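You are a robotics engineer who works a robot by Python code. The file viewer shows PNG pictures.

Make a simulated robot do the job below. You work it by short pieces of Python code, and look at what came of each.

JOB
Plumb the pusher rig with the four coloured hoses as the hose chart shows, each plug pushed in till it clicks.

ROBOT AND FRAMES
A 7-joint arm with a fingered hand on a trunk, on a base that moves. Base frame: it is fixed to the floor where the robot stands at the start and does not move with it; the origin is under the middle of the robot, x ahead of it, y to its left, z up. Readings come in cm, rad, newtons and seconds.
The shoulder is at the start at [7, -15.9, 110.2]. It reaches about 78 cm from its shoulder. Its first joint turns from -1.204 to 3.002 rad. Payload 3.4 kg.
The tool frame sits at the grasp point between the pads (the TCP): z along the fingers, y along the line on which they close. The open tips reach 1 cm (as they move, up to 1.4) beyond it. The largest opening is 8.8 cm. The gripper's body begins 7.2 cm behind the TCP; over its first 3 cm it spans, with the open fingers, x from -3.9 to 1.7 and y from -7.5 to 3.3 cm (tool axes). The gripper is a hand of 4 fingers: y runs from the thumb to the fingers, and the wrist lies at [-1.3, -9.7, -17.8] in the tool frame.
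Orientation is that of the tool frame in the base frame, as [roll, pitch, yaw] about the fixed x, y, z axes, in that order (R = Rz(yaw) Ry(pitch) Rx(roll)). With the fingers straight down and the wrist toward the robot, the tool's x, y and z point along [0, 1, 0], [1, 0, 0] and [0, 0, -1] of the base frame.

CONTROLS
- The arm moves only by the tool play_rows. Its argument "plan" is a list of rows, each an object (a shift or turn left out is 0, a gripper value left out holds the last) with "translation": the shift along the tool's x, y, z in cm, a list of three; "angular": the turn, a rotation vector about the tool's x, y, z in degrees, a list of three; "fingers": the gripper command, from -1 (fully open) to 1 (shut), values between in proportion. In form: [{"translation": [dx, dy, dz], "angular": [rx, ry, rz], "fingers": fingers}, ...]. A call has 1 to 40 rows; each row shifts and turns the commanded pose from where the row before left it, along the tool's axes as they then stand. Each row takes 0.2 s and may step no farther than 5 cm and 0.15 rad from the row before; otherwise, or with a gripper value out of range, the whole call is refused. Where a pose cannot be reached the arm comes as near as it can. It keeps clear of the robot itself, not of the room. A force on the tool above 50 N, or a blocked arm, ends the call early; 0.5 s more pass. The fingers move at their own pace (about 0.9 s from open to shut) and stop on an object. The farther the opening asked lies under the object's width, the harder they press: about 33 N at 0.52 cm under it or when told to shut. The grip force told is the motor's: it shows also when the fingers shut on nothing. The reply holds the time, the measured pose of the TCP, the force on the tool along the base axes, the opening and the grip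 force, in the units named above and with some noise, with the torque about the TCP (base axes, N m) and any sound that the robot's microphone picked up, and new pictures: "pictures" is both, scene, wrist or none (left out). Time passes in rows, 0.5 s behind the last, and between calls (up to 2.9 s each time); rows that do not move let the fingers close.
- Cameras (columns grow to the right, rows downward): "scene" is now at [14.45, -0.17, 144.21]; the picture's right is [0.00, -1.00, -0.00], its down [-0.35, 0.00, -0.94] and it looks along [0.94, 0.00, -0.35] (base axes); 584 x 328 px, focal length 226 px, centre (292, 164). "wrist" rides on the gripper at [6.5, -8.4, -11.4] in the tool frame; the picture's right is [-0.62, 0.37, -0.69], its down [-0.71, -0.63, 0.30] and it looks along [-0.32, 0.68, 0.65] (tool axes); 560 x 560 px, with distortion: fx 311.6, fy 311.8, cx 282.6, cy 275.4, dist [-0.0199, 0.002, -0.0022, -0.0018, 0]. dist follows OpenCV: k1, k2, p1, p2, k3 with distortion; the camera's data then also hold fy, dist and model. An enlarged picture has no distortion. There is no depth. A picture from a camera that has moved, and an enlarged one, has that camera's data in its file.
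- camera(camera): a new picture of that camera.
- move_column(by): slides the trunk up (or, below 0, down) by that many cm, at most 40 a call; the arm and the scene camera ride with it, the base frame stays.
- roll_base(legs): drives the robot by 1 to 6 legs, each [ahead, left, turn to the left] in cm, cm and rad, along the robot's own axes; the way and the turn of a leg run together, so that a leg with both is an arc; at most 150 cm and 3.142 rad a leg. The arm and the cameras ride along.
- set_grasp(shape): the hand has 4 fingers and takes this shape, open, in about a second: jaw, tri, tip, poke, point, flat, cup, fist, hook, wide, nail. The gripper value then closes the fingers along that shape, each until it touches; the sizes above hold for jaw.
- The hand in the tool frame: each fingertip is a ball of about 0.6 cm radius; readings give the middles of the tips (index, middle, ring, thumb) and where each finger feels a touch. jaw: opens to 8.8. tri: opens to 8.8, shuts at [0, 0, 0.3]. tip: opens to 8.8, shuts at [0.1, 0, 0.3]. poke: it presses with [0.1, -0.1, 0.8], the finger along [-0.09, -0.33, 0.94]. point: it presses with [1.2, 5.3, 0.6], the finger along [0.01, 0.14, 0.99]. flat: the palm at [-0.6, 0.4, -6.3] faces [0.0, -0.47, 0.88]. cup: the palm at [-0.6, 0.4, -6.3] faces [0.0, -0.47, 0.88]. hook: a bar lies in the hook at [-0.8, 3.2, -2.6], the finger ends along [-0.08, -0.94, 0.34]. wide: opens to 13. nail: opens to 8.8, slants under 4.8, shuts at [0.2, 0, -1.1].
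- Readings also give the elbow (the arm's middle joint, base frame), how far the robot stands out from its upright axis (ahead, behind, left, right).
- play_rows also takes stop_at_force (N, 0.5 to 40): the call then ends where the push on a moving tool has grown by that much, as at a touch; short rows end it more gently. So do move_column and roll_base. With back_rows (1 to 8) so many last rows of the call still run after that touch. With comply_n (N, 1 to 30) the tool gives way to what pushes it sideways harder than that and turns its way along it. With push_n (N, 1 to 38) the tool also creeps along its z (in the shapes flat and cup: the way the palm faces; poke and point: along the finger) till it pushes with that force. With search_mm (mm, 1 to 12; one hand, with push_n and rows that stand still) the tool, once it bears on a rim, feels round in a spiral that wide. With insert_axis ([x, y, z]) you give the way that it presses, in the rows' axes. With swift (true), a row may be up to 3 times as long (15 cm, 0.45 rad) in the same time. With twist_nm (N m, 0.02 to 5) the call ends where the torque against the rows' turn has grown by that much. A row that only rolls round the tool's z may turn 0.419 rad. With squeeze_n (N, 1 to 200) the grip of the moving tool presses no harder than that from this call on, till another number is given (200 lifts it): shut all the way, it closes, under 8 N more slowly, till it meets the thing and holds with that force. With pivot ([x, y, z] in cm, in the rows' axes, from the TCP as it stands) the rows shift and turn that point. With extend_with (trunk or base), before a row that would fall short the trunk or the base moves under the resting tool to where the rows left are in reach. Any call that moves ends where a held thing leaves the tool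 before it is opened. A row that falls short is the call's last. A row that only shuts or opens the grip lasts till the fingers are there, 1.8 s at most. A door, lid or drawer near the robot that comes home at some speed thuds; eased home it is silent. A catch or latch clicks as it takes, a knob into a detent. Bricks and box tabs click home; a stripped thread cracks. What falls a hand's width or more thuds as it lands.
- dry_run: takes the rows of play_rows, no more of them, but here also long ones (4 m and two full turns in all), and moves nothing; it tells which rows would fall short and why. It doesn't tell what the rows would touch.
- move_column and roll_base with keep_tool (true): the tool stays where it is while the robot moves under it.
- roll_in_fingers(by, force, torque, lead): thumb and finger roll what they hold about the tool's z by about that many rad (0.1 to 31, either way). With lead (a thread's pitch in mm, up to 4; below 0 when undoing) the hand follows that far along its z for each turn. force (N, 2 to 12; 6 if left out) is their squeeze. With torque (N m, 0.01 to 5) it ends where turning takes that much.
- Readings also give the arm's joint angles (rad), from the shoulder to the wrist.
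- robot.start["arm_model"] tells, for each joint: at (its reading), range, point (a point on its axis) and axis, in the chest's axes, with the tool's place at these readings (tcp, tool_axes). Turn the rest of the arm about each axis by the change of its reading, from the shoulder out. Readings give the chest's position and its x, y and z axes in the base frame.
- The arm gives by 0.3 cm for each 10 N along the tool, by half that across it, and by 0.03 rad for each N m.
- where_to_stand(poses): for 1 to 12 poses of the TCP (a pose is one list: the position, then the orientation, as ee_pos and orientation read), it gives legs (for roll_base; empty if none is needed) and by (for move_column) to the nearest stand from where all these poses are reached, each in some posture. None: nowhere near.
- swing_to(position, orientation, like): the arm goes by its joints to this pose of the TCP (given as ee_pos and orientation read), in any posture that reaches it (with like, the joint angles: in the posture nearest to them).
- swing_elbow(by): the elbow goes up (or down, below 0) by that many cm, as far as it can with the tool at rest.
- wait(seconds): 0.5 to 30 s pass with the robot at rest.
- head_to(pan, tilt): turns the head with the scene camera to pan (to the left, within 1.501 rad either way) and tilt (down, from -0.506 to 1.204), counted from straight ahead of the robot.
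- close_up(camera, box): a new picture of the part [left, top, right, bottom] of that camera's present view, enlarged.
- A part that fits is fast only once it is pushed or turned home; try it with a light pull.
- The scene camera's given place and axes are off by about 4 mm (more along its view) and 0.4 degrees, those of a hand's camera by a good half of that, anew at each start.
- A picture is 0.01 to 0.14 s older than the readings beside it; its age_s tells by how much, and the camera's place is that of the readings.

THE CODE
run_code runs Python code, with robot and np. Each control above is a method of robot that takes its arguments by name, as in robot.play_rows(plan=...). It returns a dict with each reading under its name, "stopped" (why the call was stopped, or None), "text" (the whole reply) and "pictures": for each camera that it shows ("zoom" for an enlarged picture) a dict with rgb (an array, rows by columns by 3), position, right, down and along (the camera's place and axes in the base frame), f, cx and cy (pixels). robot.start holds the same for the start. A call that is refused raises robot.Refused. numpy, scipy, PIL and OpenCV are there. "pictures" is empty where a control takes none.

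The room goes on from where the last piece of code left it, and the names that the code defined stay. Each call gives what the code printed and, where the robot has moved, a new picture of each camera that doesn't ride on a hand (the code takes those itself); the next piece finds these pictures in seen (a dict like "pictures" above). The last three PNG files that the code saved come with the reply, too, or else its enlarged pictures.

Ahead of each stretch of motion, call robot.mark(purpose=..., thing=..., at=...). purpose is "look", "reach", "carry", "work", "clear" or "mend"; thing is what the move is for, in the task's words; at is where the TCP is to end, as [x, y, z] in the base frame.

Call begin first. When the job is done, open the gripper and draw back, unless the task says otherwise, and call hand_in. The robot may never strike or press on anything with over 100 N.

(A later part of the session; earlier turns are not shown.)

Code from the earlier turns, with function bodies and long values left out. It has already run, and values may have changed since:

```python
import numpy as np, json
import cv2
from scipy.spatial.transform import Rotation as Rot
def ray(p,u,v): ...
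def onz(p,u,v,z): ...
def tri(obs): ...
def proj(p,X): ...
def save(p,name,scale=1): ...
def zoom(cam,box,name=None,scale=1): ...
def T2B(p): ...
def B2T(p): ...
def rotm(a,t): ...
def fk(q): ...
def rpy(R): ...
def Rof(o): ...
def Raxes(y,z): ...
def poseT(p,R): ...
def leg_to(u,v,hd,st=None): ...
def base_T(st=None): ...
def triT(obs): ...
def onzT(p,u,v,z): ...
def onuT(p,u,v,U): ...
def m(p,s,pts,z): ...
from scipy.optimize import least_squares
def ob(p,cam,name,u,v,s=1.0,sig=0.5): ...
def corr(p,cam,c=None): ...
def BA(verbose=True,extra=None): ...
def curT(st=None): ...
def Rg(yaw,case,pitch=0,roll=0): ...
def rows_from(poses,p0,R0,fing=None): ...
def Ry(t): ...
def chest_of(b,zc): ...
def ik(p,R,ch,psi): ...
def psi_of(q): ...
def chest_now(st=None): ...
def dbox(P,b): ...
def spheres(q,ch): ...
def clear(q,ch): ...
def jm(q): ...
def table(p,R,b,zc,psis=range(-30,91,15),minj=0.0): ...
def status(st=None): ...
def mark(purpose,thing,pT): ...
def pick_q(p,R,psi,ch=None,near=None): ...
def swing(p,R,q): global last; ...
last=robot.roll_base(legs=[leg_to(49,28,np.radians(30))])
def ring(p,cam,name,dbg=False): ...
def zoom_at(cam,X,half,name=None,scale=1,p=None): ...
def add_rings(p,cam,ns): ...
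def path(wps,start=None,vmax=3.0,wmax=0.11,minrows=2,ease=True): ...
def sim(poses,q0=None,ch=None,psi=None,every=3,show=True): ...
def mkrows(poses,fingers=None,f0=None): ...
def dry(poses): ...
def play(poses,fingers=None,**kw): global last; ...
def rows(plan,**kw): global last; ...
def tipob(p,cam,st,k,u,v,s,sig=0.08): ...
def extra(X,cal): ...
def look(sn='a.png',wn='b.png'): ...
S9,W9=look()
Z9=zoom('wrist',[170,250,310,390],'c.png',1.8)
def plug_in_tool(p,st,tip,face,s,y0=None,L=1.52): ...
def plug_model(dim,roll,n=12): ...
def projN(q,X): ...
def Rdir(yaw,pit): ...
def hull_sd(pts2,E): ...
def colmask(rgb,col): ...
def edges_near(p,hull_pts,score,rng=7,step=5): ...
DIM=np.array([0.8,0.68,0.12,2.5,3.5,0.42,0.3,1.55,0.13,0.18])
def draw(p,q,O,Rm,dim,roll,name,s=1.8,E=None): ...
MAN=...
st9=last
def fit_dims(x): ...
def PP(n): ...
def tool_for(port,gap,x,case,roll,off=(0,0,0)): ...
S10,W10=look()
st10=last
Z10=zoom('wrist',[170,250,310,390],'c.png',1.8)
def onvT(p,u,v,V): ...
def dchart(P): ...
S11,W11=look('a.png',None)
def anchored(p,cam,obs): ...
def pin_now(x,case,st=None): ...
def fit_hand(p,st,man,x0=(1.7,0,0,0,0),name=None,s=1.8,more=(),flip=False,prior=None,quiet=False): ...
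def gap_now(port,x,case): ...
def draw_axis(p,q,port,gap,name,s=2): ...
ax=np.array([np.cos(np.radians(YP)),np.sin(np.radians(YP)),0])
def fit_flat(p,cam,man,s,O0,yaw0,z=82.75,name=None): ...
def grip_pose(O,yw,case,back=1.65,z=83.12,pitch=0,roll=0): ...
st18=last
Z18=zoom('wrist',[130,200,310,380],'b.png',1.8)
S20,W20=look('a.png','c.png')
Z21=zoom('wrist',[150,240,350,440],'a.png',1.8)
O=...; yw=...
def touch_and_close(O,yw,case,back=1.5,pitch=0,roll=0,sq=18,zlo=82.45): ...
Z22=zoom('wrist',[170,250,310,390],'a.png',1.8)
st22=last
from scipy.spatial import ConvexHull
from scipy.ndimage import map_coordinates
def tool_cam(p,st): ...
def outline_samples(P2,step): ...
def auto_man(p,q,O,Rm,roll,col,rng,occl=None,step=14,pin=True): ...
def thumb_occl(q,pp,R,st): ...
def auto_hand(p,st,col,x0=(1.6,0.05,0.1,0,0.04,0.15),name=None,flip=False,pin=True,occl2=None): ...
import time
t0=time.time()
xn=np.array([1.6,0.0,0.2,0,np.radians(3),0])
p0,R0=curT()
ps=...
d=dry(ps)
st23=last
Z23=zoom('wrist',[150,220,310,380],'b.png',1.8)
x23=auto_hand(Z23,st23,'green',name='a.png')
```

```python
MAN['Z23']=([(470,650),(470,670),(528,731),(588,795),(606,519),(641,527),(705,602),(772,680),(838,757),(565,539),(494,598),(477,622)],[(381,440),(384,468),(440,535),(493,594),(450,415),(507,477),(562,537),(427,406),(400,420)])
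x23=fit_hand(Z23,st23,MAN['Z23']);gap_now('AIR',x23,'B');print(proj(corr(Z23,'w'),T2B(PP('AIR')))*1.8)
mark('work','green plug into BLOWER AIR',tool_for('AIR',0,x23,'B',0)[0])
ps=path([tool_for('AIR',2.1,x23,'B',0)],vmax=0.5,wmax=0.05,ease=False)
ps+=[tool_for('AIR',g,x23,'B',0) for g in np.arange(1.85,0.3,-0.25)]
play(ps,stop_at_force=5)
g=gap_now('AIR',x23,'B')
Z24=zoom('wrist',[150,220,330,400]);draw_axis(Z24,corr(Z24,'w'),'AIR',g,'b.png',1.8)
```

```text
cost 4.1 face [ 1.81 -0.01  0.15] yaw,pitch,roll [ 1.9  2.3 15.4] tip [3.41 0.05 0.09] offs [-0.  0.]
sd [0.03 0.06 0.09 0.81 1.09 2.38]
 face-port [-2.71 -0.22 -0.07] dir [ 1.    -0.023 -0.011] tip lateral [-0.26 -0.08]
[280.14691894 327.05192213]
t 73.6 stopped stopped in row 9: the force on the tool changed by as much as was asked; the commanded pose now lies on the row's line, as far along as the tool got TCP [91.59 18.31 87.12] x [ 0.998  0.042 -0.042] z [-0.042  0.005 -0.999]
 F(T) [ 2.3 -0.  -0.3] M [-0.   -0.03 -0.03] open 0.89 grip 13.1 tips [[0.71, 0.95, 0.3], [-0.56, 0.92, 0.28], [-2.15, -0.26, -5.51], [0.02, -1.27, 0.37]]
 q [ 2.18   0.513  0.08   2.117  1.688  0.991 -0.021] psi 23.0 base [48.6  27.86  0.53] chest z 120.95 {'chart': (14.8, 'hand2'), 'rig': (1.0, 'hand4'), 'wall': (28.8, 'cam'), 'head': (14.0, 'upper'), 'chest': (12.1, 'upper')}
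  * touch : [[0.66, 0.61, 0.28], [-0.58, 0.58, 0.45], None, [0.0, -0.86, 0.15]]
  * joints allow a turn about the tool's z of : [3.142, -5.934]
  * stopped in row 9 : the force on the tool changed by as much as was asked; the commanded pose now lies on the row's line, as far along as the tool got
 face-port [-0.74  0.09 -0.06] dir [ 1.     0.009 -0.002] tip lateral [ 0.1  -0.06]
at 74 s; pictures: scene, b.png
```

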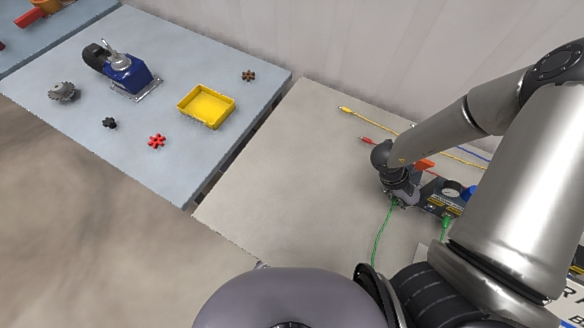

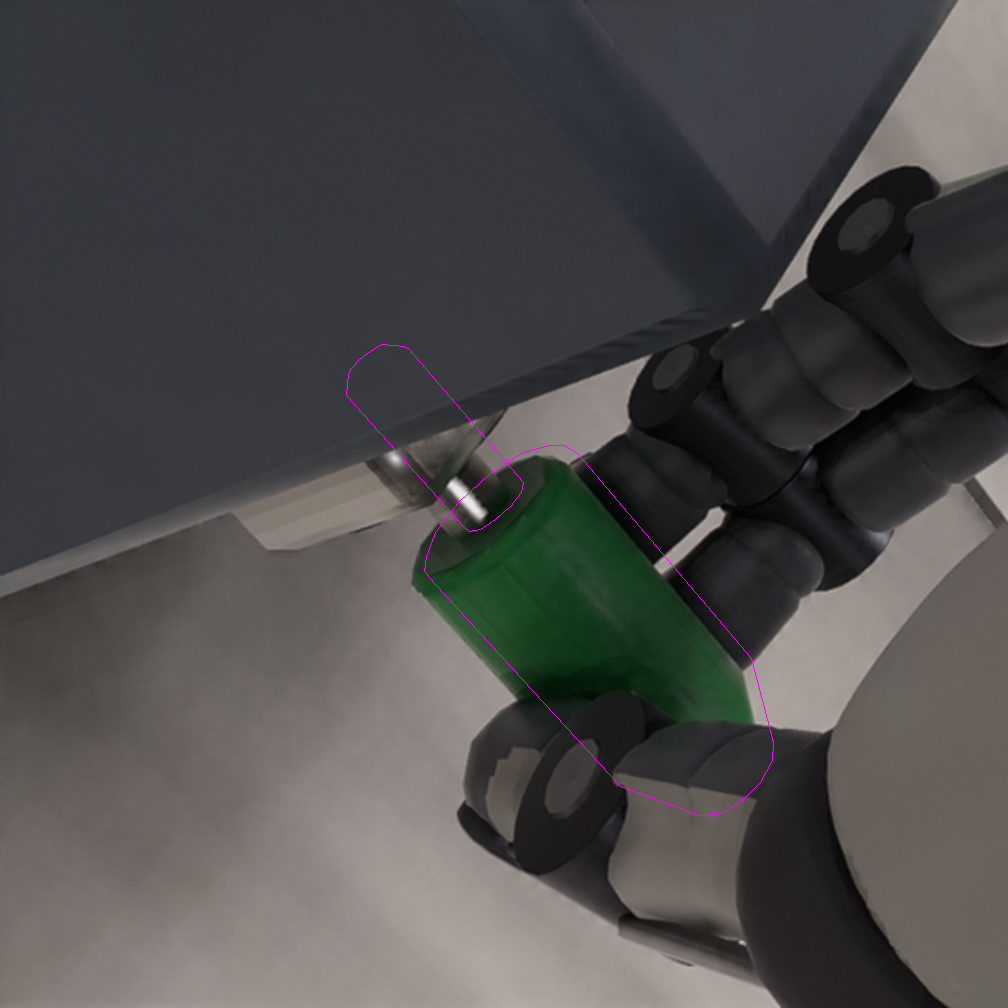

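```python
def push_home(n,step=0.2,force=22,sq=26,off=(0,0,0)):
    p0,R0=curT();ps=[(p0+np.array(off)*min(1,(i+1)/2)+ax*step*(i+1),R0) for i in range(n)]
    play(ps,stop_at_force=force,squeeze_n=sq);return 'snap' in str(last.get('heard','')) or 'click' in str(last.get('heard',''))
ok=push_home(9)
print(ok);gap_now('AIR',x23,'B')
Z25s=zoom_at('scene',[92,18.3,87],20);draw_axis(Z25s,corr(Z25s,'s'),'AIR',0,'a.png')
Z25=zoom('wrist',[150,220,330,400]);draw_axis(Z25,corr(Z25,'w'),'AIR',0,'b.png',1.5)
```

```text
t 75.9 stopped None TCP [92.26 18.09 87.28] x [ 0.998  0.037 -0.05 ] z [-0.05   0.003 -0.999]
 F(T) [-18.3  -0.8  -1.2] M [-0.02  0.01 -0.16] open 0.6 grip 26.5 tips [[0.81, 0.91, 0.32], [-0.9, 0.95, 0.32], [-2.15, -0.26, -5.51], [-0.39, -1.29, 0.16]]
 q [ 2.168  0.525  0.086  2.065  1.721  1.007 -0.086] psi 23.3 base [48.58 27.86  0.52] chest z 120.86 {'chart': (15.2, 'fore'), 'rig': (0.5, 'hand4'), 'wall': (28.1, 'cam'), 'head': (14.0, 'upper'), 'chest': (12.2, 'upper')}
  * touch : [[0.91, 0.6, 0.35], [-0.82, 0.55, 0.29], None, [-0.48, -0.91, 0.25]]
  * joints allow a turn about the tool's z of : [3.316, -2.443]
False
 face-port [-0.07 -0.14  0.09] dir [ 1.     0.005 -0.01 ] tip lateral [-0.13  0.07]
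at 76 s; pictures: scene, a.png, b.png
```

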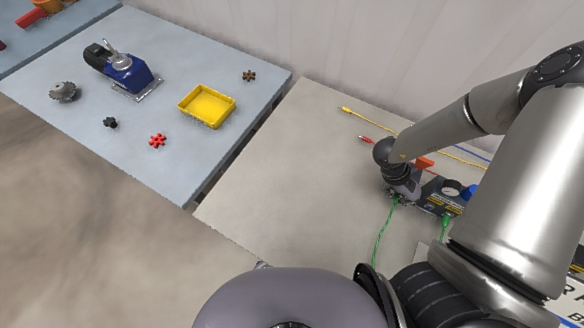

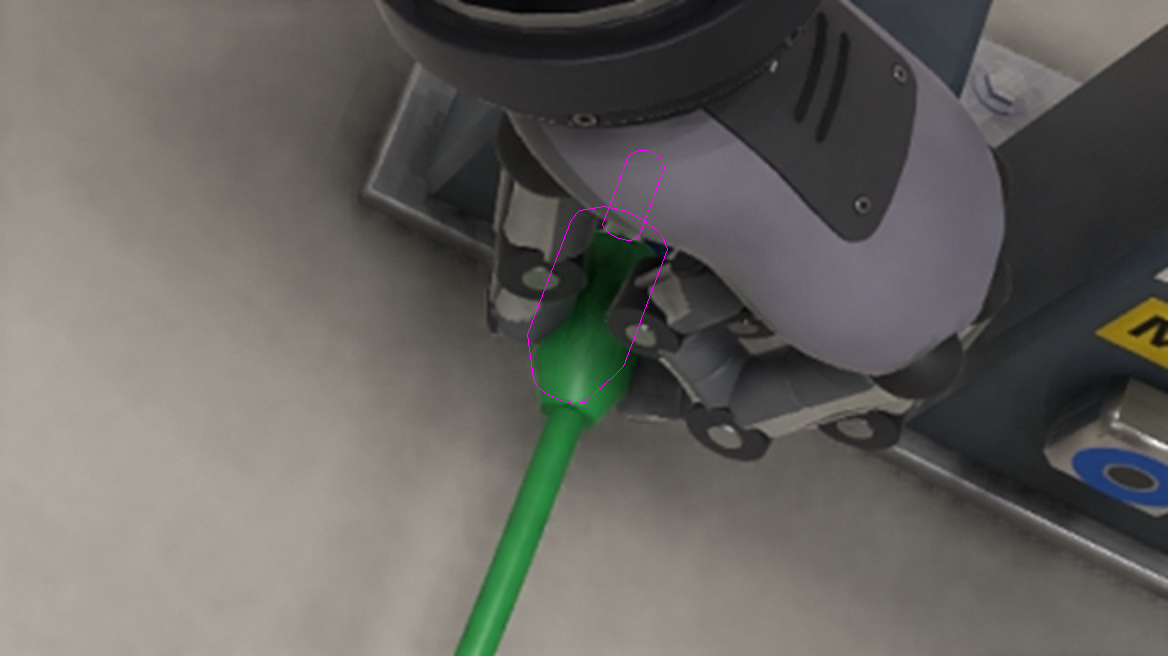

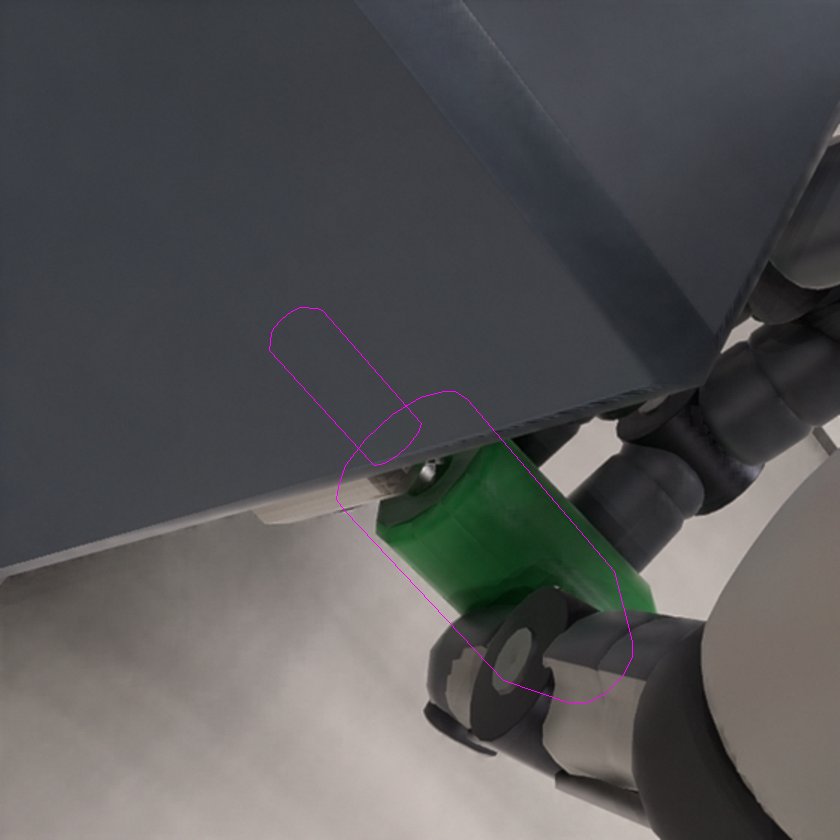

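```python
ok=push_home(5,step=0.17,force=12,sq=30,off=(0,0.22,-0.12))
print(ok);gap_now('AIR',x23,'B')
Z25s=zoom_at('scene',[92,18.3,87],20);draw_axis(Z25s,corr(Z25s,'s'),'AIR',0,'a.png')
Z25=zoom('wrist',[150,220,330,400]);draw_axis(Z25,corr(Z25,'w'),'AIR',0,'b.png',1.5)
```

```text
t 77.3 stopped None TCP [92.97 18.22 87.27] x [ 0.998  0.031 -0.055] z [-0.055  0.002 -0.998]
 F(T) [-20.9  -1.6  -1.9] M [-0.02  0.02 -0.23] open 0.55 grip 29.9 tips [[0.71, 0.87, 0.24], [-0.77, 0.89, 0.41], [-2.15, -0.26, -5.51], [-0.65, -1.19, 0.14]]
 q [ 2.159  0.529  0.093  2.033  1.737  1.016 -0.112] psi 23.5 base [48.59 27.86  0.52] chest z 120.86 {'chart': (15.4, 'fore'), 'rig': (-0.1, 'hand9'), 'wall': (27.4, 'cam'), 'head': (14.0, 'upper'), 'chest': (12.2, 'upper')}
  * touch : [[0.68, 0.56, 0.3], [-0.79, 0.67, 0.33], None, [-0.53, -0.9, 0.21]]
  * joints allow a turn about the tool's z of : [3.491, -2.443]
  * heard : snap
True
 face-port [ 0.63 -0.03  0.07] dir [ 1.    -0.001 -0.015] tip lateral [-0.03  0.04]
at 77 s; pictures: scene, a.png, b.png
```

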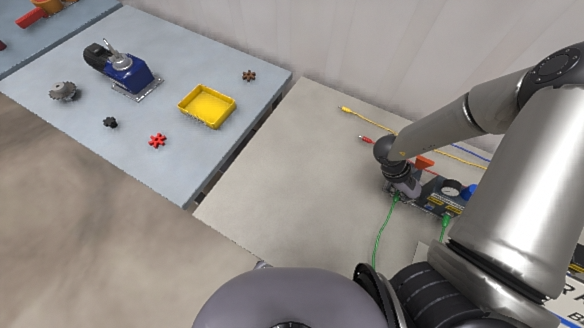

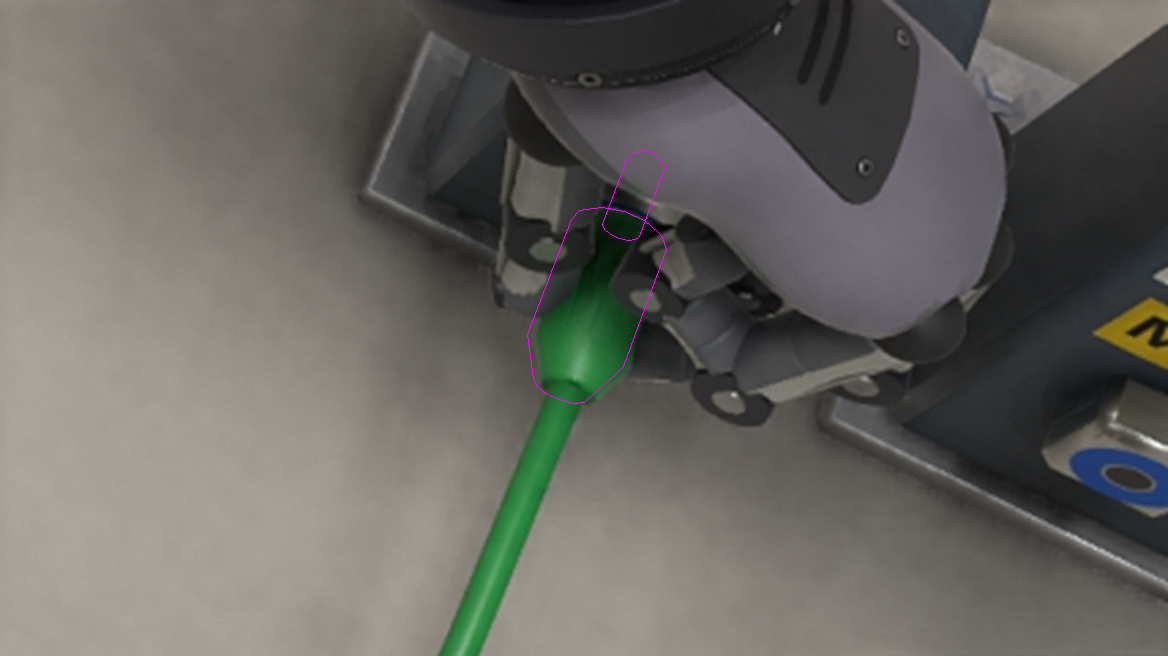

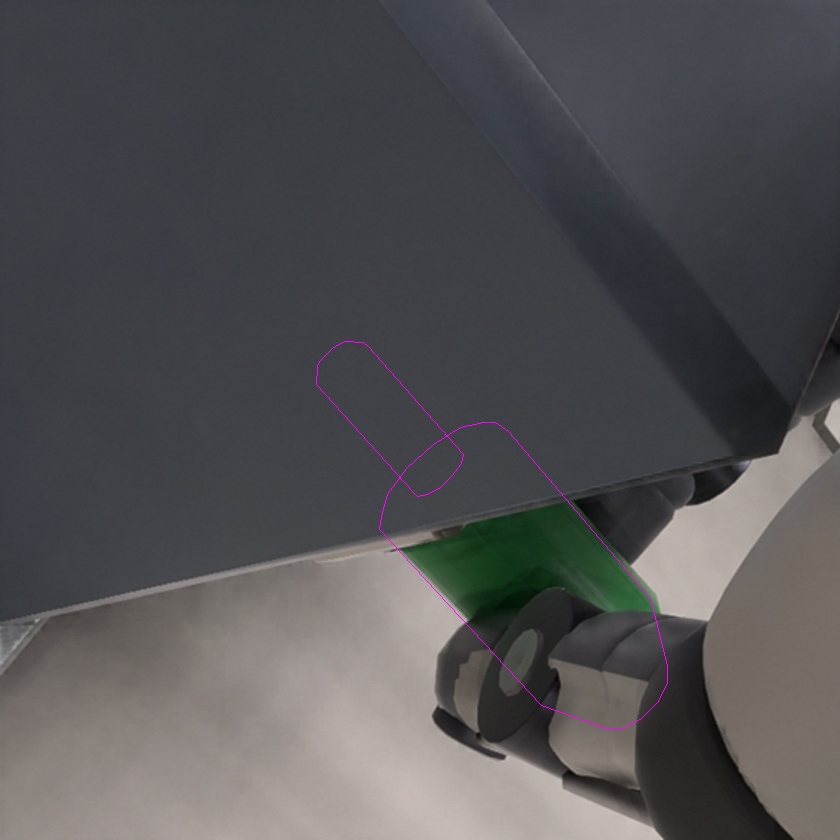

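```python
def pull_check(extra=4.0,n=9):
    p0,R0=curT();F=-B2T(last['ft_force'])[0]
    play([(p0-ax*0.25*(i+1),R0) for i in range(n)],stop_at_force=float(min(40,max(2,F+extra))))
    print('  moved',(curT()[0]-p0).round(2));return last['stopped'] is not None
held=pull_check();print('held',held)
Z25s=zoom_at('scene',[92,18.3,87],20);draw_axis(Z25s,corr(Z25s,'s'),'AIR',0,'a.png')
```

```text
t 79.7 stopped None TCP [92.41 18.34 87.2 ] x [ 0.999  0.04  -0.037] z [-0.037  0.006 -0.999]
 F(T) [11.2 -1.9  0.7] M [-0.02 -0.05 -0.04] open 0.6 grip 29.8 tips [[0.81, 1.15, 0.28], [-0.75, 1.01, 0.43], [-2.15, -0.26, -5.51], [-0.18, -1.09, 0.13]]
 q [ 2.176  0.513  0.089  2.094  1.696  1.002 -0.035] psi 23.3 base [48.61 27.87  0.53] chest z 120.89 {'chart': (15.4, 'hand2'), 'rig': (0.2, 'hand9'), 'wall': (28.1, 'cam'), 'head': (14.0, 'upper'), 'chest': (12.1, 'upper')}
  * touch : [[0.82, 0.8, 0.34], [-0.68, 0.75, 0.43], None, [-0.23, -0.82, 0.19]]
  * joints allow a turn about the tool's z of : [3.142, -5.934]
  moved [-0.55  0.12 -0.07]
held False
at 80 s; pictures: scene, a.png
```

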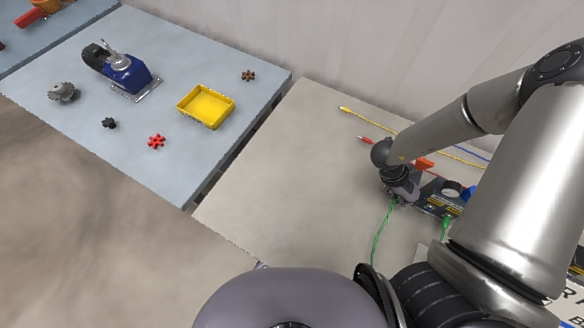

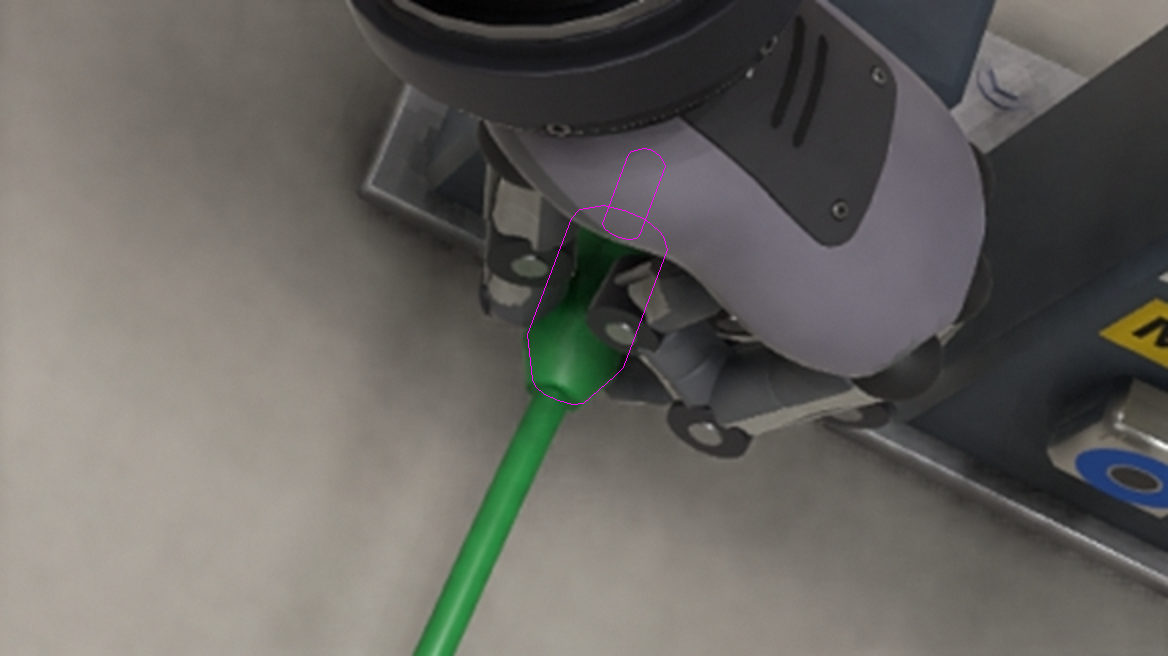

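```python
p0,R0=curT();up=p0+[-1.5,1.0,6.5]
mark('clear','green plug in BLOWER AIR',up)
ps=[(p0+ax*0.35,R0),(p0+ax*0.5,R0)]+path([(up,R0)],start=(p0+ax*0.5,R0),vmax=3)
play(ps,fingers=0.22)
S26,W26=look('a.png','b.png')
Z26s=zoom_at('scene',[92,18.3,87],20);draw_axis(Z26s,corr(Z26s,'s'),'AIR',0,'c.png')
```

```text
t 81.3 stopped None TCP [90.38 19.32 93.65] x [ 0.998  0.041 -0.041] z [-0.041  0.006 -0.999]
 F(T) [-0.4 -0.3 -0.3] M [-0.01 -0.01 -0.02] open 3.44 grip 0.0 tips [[0.8, 2.38, 0.45], [-0.67, 2.34, 0.27], [-2.06, -0.56, -4.67], [-0.02, -2.5, 0.16]]
 q [ 2.423  0.522  0.091  2.246  1.805  1.107 -0.094] psi 27.0 base [48.6  27.86  0.52] chest z 120.83 {'chart': (12.6, 'hand2'), 'rig': (4.2, 'hand8'), 'wall': (30.0, 'cam'), 'head': (13.5, 'upper'), 'chest': (12.3, 'upper')}
  * joints allow a turn about the tool's z of : [2.793, -0.698]
at 81 s; pictures: scene, a.png, b.png, c.png
```

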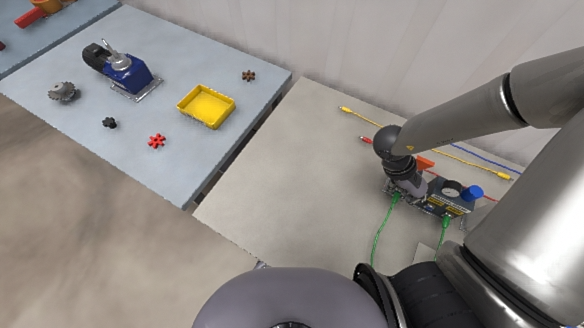

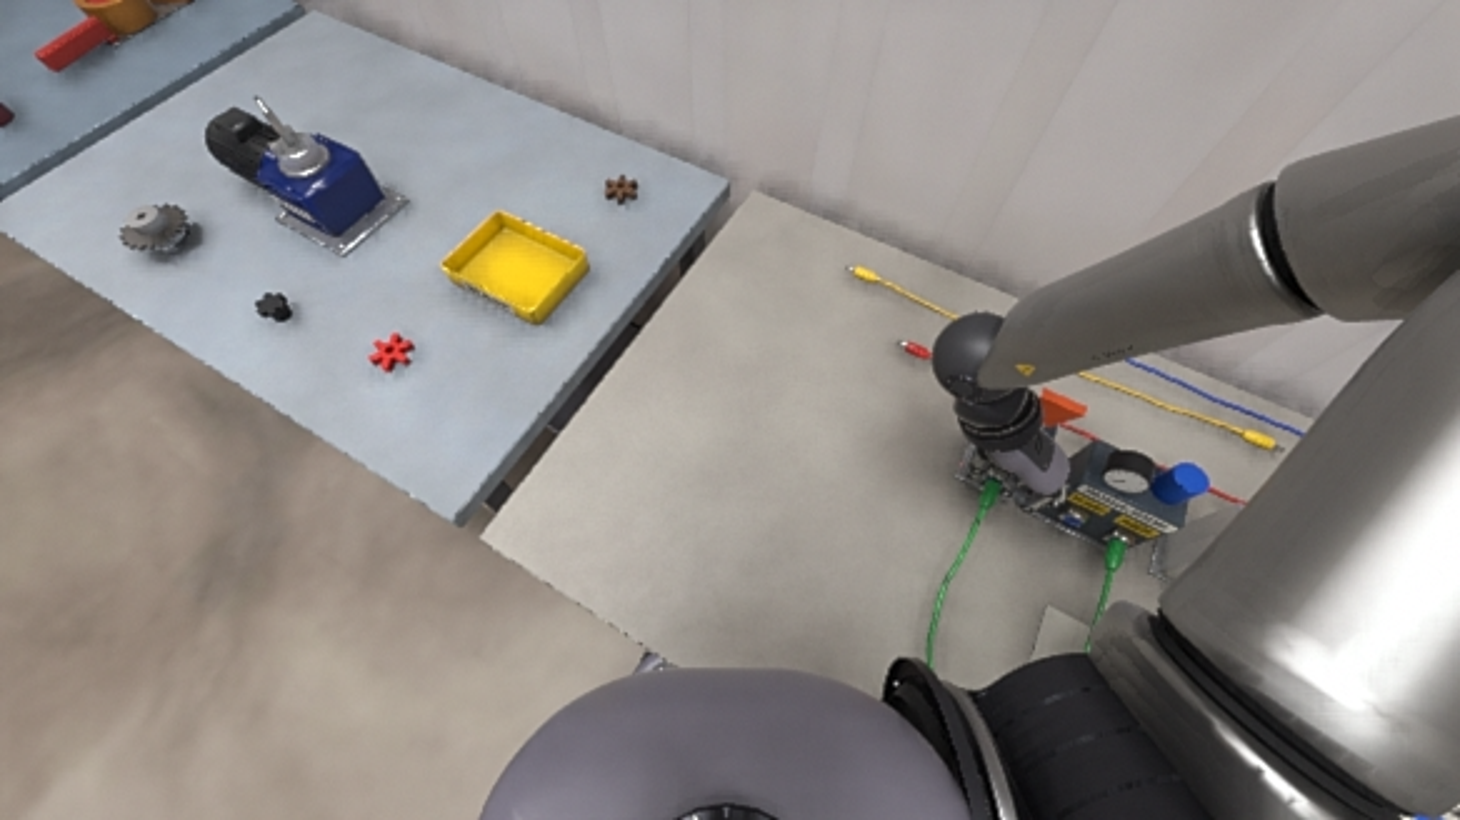

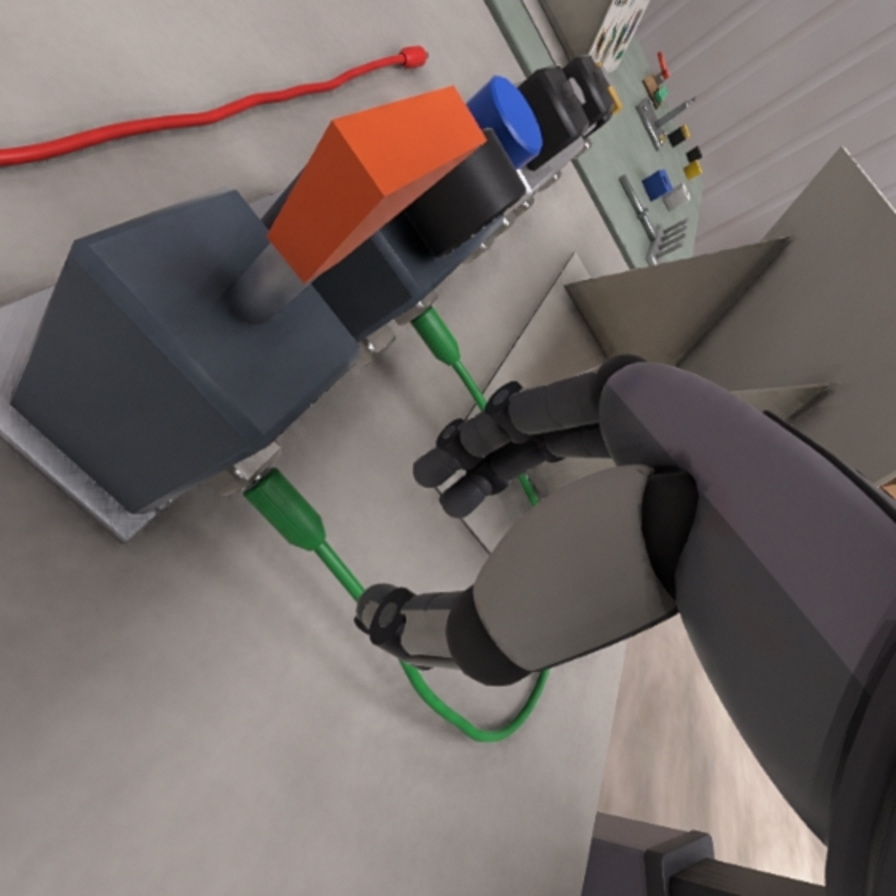

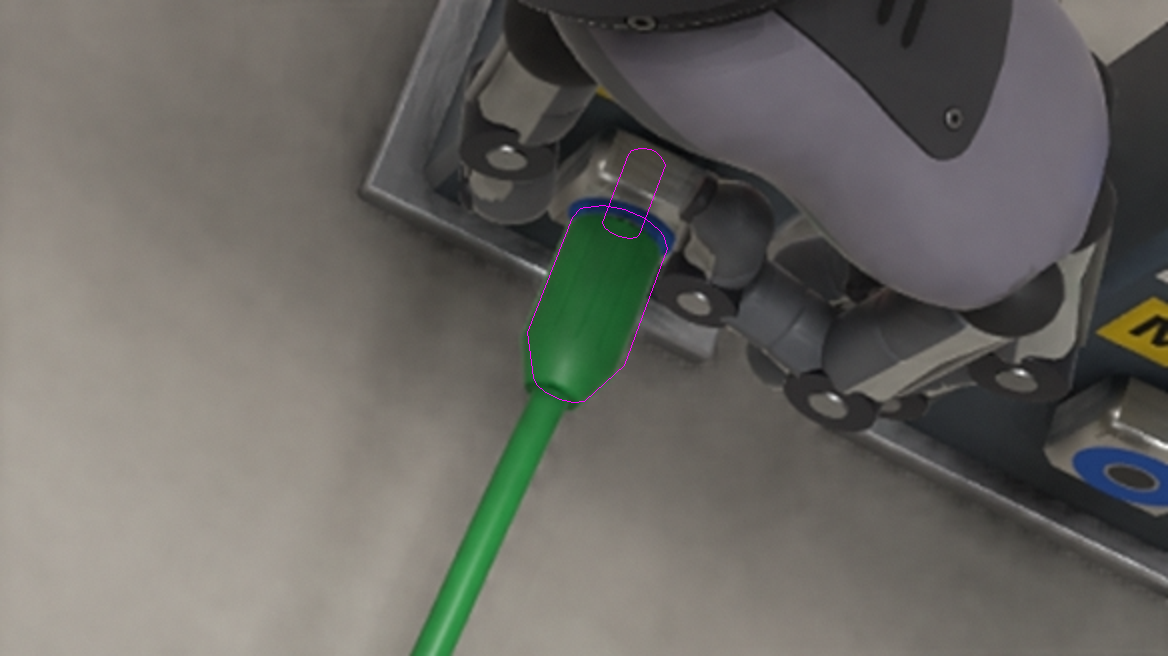

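```python
Za=zoom_at('wrist',PP('AIR')-[1.2,0,0],46);draw_axis(Za,corr(Za,'w'),'AIR',0,'a.png',1.7)
Zb=zoom_at('wrist',PP('AUX')-[1.2,0,0],46);draw_axis(Zb,corr(Zb,'w'),'AUX',0,'b.png',1.7)
Zc=zoom_at('scene',[92,11.3,87],27,'c.png',2.4)
```

```text
at 81 s; pictures: a.png, b.png, c.png
```

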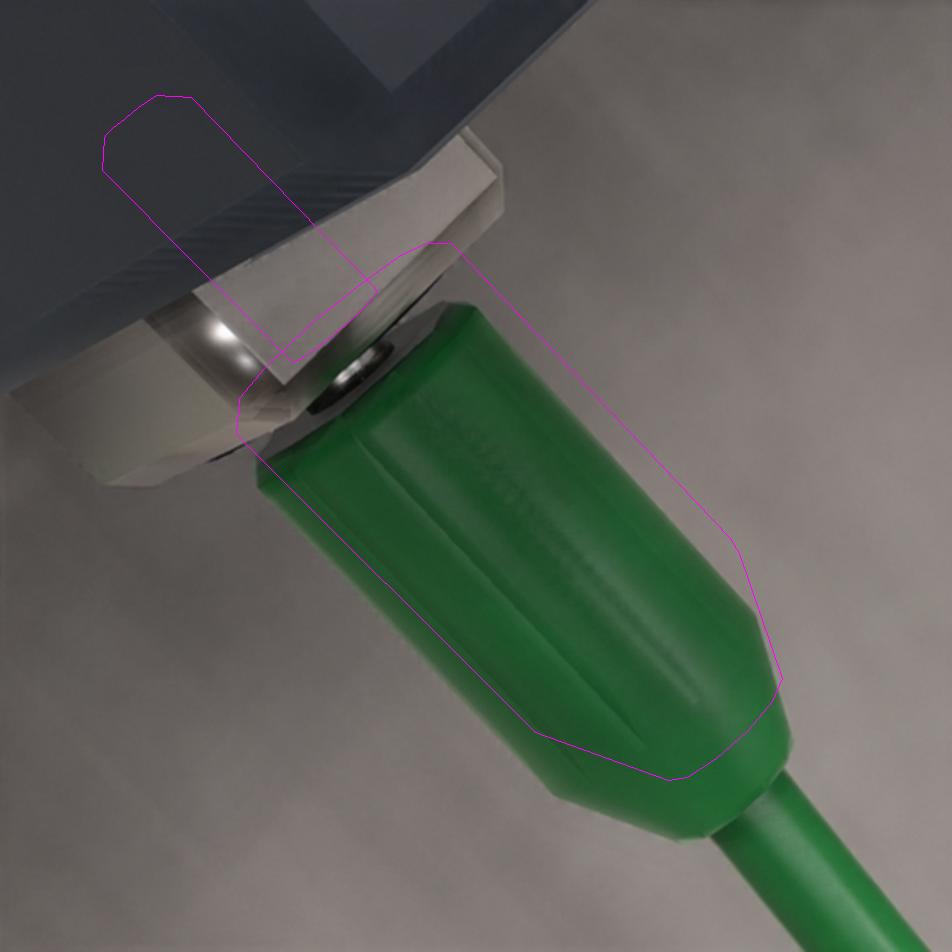

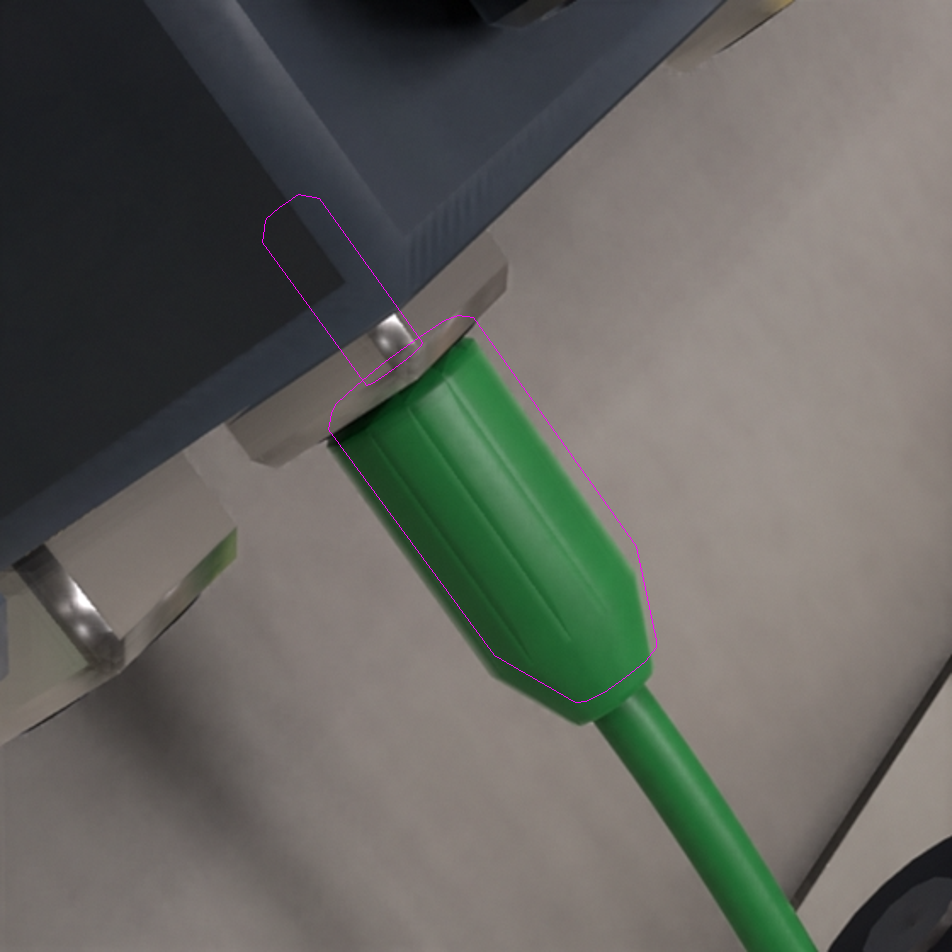

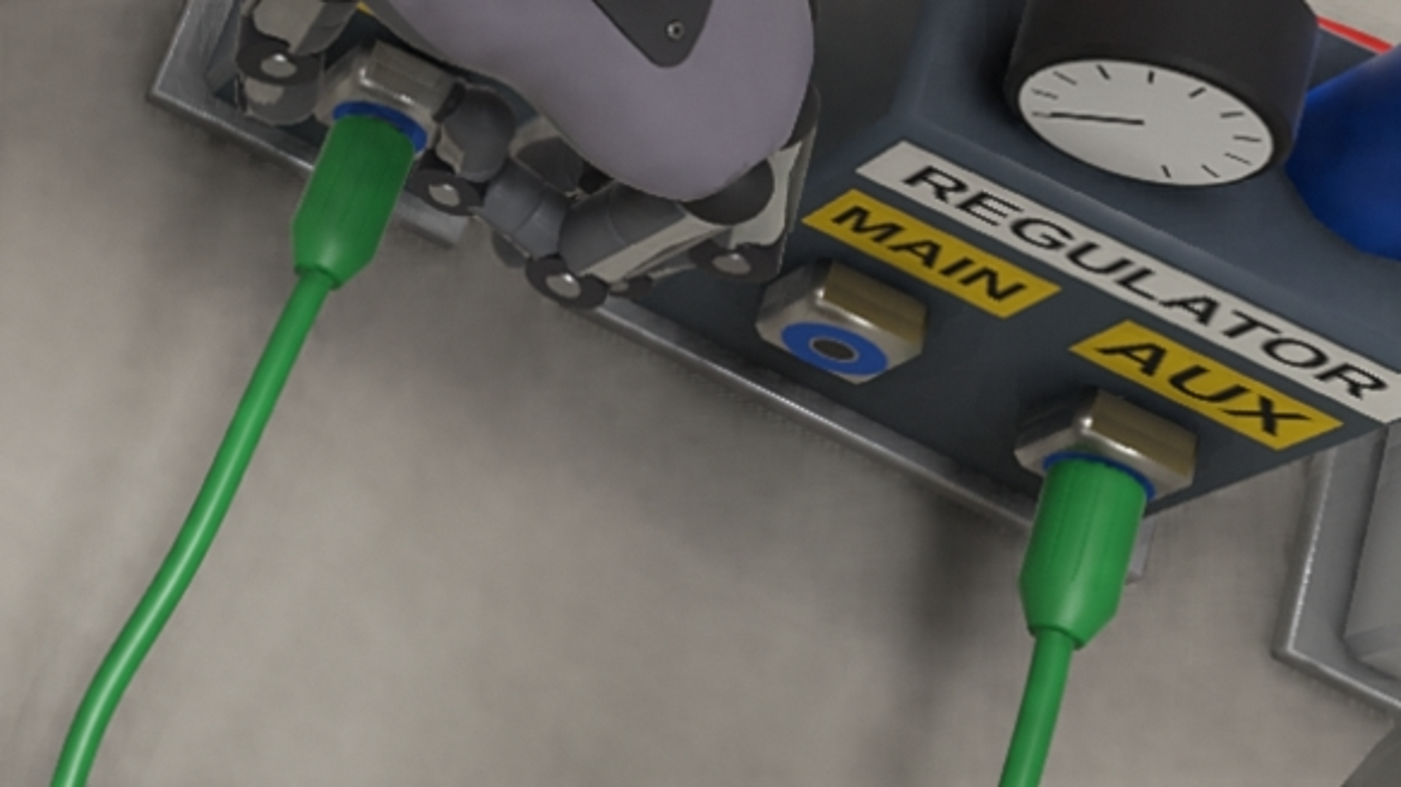

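```python
xs=np.array([1.7,0,0.1,0,0,0]);pr,Rr=tool_for('AIR',0.22,xs,'B',0,(0,0.08,0))
mark('mend','green plug in BLOWER AIR',pr+ax*0.2)
play(path([(pr+[-0.2,0,2.5],Rr),(pr,Rr)],vmax=2.5),stop_at_force=6)
if last['stopped'] is None:
    rows([{'fingers':1.0}],squeeze_n=20)
    ok=push_home(7,step=0.2,force=12,sq=22);print(ok)
    Z25s=zoom_at('scene',[92,18.3,87],20);draw_axis(Z25s,corr(Z25s,'s'),'AIR',0,'a.png')
```

```text
t 84.8 stopped None TCP [92.14 18.59 86.98] x [1.    0.003 0.002] z [ 0.002 -0.005 -1.   ]
 F(T) [-0.3 -0.2  0.5] M [-0.   -0.03 -0.02] open 3.44 grip 0.0 tips [[0.8, 2.38, 0.45], [-0.67, 2.34, 0.27], [-2.06, -0.56, -4.67], [-0.02, -2.5, 0.16]]
 q [2.159 0.499 0.096 2.094 1.688 1.002 0.038] psi 22.9 base [48.6  27.86  0.52] chest z 120.83 {'chart': (15.4, 'hand2'), 'rig': (0.6, 'hand9'), 'wall': (28.3, 'cam'), 'head': (14.0, 'upper'), 'chest': (12.0, 'upper')}
  * joints allow a turn about the tool's z of : [3.142, -5.934]
t 86.4 stopped None TCP [92.02 18.41 87.08] x [1.    0.003 0.   ] z [ 0.    -0.006 -1.   ]
 F(T) [-1.6 -2.4  0.7] M [ 0.02 -0.04 -0.02] open 0.99 grip 19.8 tips [[1.02, 0.94, 0.3], [-0.39, 1.02, 0.36], [-2.09, -0.58, -5.04], [0.2, -1.21, 0.22]]
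 q [2.157 0.499 0.094 2.096 1.688 1.    0.04 ] psi 22.8 base [48.6  27.86  0.52] chest z 120.96 {'chart': (15.1, 'hand2'), 'rig': (0.7, 'hand4'), 'wall': (28.5, 'cam'), 'head': (14.0, 'upper'), 'chest': (12.0, 'upper')}
  * mean force : [0.07, -0.9, 0.15]
  * touch : [[0.86, 0.74, 0.25], [-0.32, 0.75, 0.3], None, [0.11, -0.88, 0.21]]
  * joints allow a turn about the tool's z of : [3.142, -5.934]
t 88.2 stopped stopped in row 7: the force on the tool changed by as much as was asked; the commanded pose now lies on the row's line, as far along as the tool got TCP [92.6  18.43 87.03] x [ 1.    -0.001 -0.008] z [-0.008 -0.008 -1.   ]
 F(T) [-3.6 -2.9 -0.6] M [-0.01 -0.01 -0.03] open 0.86 grip 21.9 tips [[0.8, 0.98, 0.26], [-0.81, 0.99, 0.46], [-2.11, -0.43, -5.45], [-0.15, -1.23, 0.18]]
 q [2.157 0.508 0.096 2.073 1.707 1.011 0.007] psi 23.1 base [48.61 27.86  0.53] chest z 120.96 {'chart': (15.4, 'hand2'), 'rig': (0.3, 'hand9'), 'wall': (27.8, 'cam'), 'head': (14.0, 'upper'), 'chest': (12.1, 'upper')}
  * touch : [[0.81, 0.72, 0.35], [-0.77, 0.66, 0.37], None, [-0.04, -0.87, 0.21]]
  * joints allow a turn about the tool's z of : [3.142, -5.934]
  * stopped in row 7 : the force on the tool changed by as much as was asked; the commanded pose now lies on the row's line, as far along as the tool got
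False
at 88 s; pictures: scene, a.png
```

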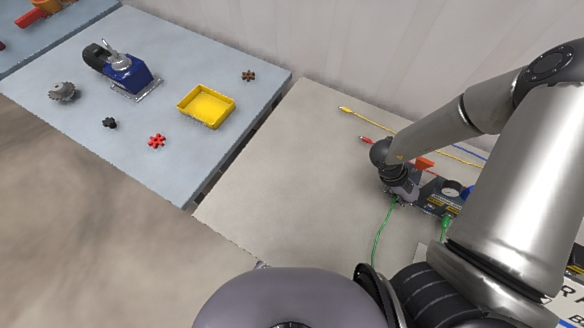

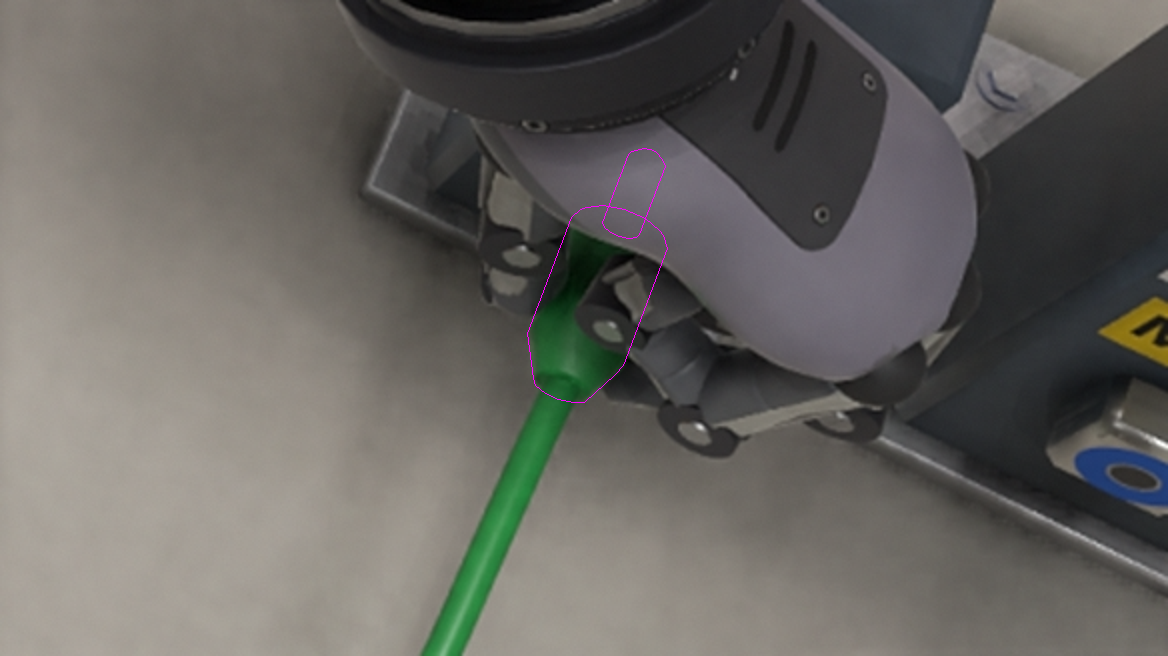

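```python
p0,R0=curT();up=p0+[-2,1.0,6.5]
mark('clear','green plug in BLOWER AIR',up)
ps=[(p0-ax*0.15,R0),(p0-ax*0.2,R0)]+path([(up,R0)],start=(p0-ax*0.2,R0),vmax=3)
play(ps,fingers=0.22)
Za=zoom_at('wrist',PP('AIR')-[1.2,0,0],46);draw_axis(Za,corr(Za,'w'),'AIR',0,'a.png',1.5)
S27,W27=look(None,'b.png')
c10=corr(S10,'s');c11=corr(S11,'s');c20=corr(S20,'s')
U10=[onzT(c10,u/2.5,v/2.5,82.4).round(1) for u,v in [(893,425),(868,443),(828,480),(796,525),(784,575),(800,620),(840,655)]];print(U10)
U11=[onzT(c11,u/2.5,v/2.5,82.4).round(1) for u,v in [(812,392),(811,422),(812,480),(828,535),(860,592),(910,632),(970,652)]];print(U11)
c9w=corr(W9,'w')
print('W26 loop',[onzT(corr(W26,'w'),u/1.6,v/1.6,82.4).round(1) for u,v in [(405,665),(435,705),(482,737),(520,720),(547,672)]])
```

```text
t 90.0 stopped None TCP [90.48 19.54 93.62] x [ 1.     0.007 -0.002] z [-0.002 -0.003 -1.   ]
 F(T) [ 0.4 -0.1  0. ] M [-0.01  0.    0.  ] open 3.48 grip 0.1 tips [[0.69, 2.32, 0.28], [-0.82, 2.48, 0.34], [-2.11, -0.55, -4.62], [0.0, -2.37, 0.34]]
 q [ 2.412  0.511  0.098  2.251  1.794  1.107 -0.023] psi 26.7 base [48.6  27.86  0.52] chest z 121.03 {'chart': (12.4, 'hand2'), 'rig': (4.2, 'hand8'), 'wall': (30.1, 'cam'), 'head': (13.5, 'upper'), 'chest': (12.2, 'upper')}
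  * joints allow a turn about the tool's z of : [2.793, -0.698]
[array([97.8, 31.2, 82.4]), array([93.7, 33. , 82.4]), array([86.6, 35.2, 82.4]), array([79.5, 36.1, 82.4]), array([73.5, 34.6, 82.4]), array([70.1, 30.8, 82.4]), array([69.1, 25.4, 82.4])]
[array([96.8, 42.5, 82.4]), array([92.7, 40.6, 82.4]), array([85.6, 36.9, 82.4]), array([80.3, 32.2, 82.4]), array([76.2, 26.2, 82.4]), array([75.1, 19.7, 82.4]), array([76.5, 13.2, 82.4])]
W26 loop [array([80.7, 17.5, 82.4]), array([77.7, 17.9, 82.4]), array([73.5, 17.3, 82.4]), array([70.7, 14.8, 82.4]), array([69.6, 10.7, 82.4])]
at 90 s; pictures: scene, a.png, b.png
```

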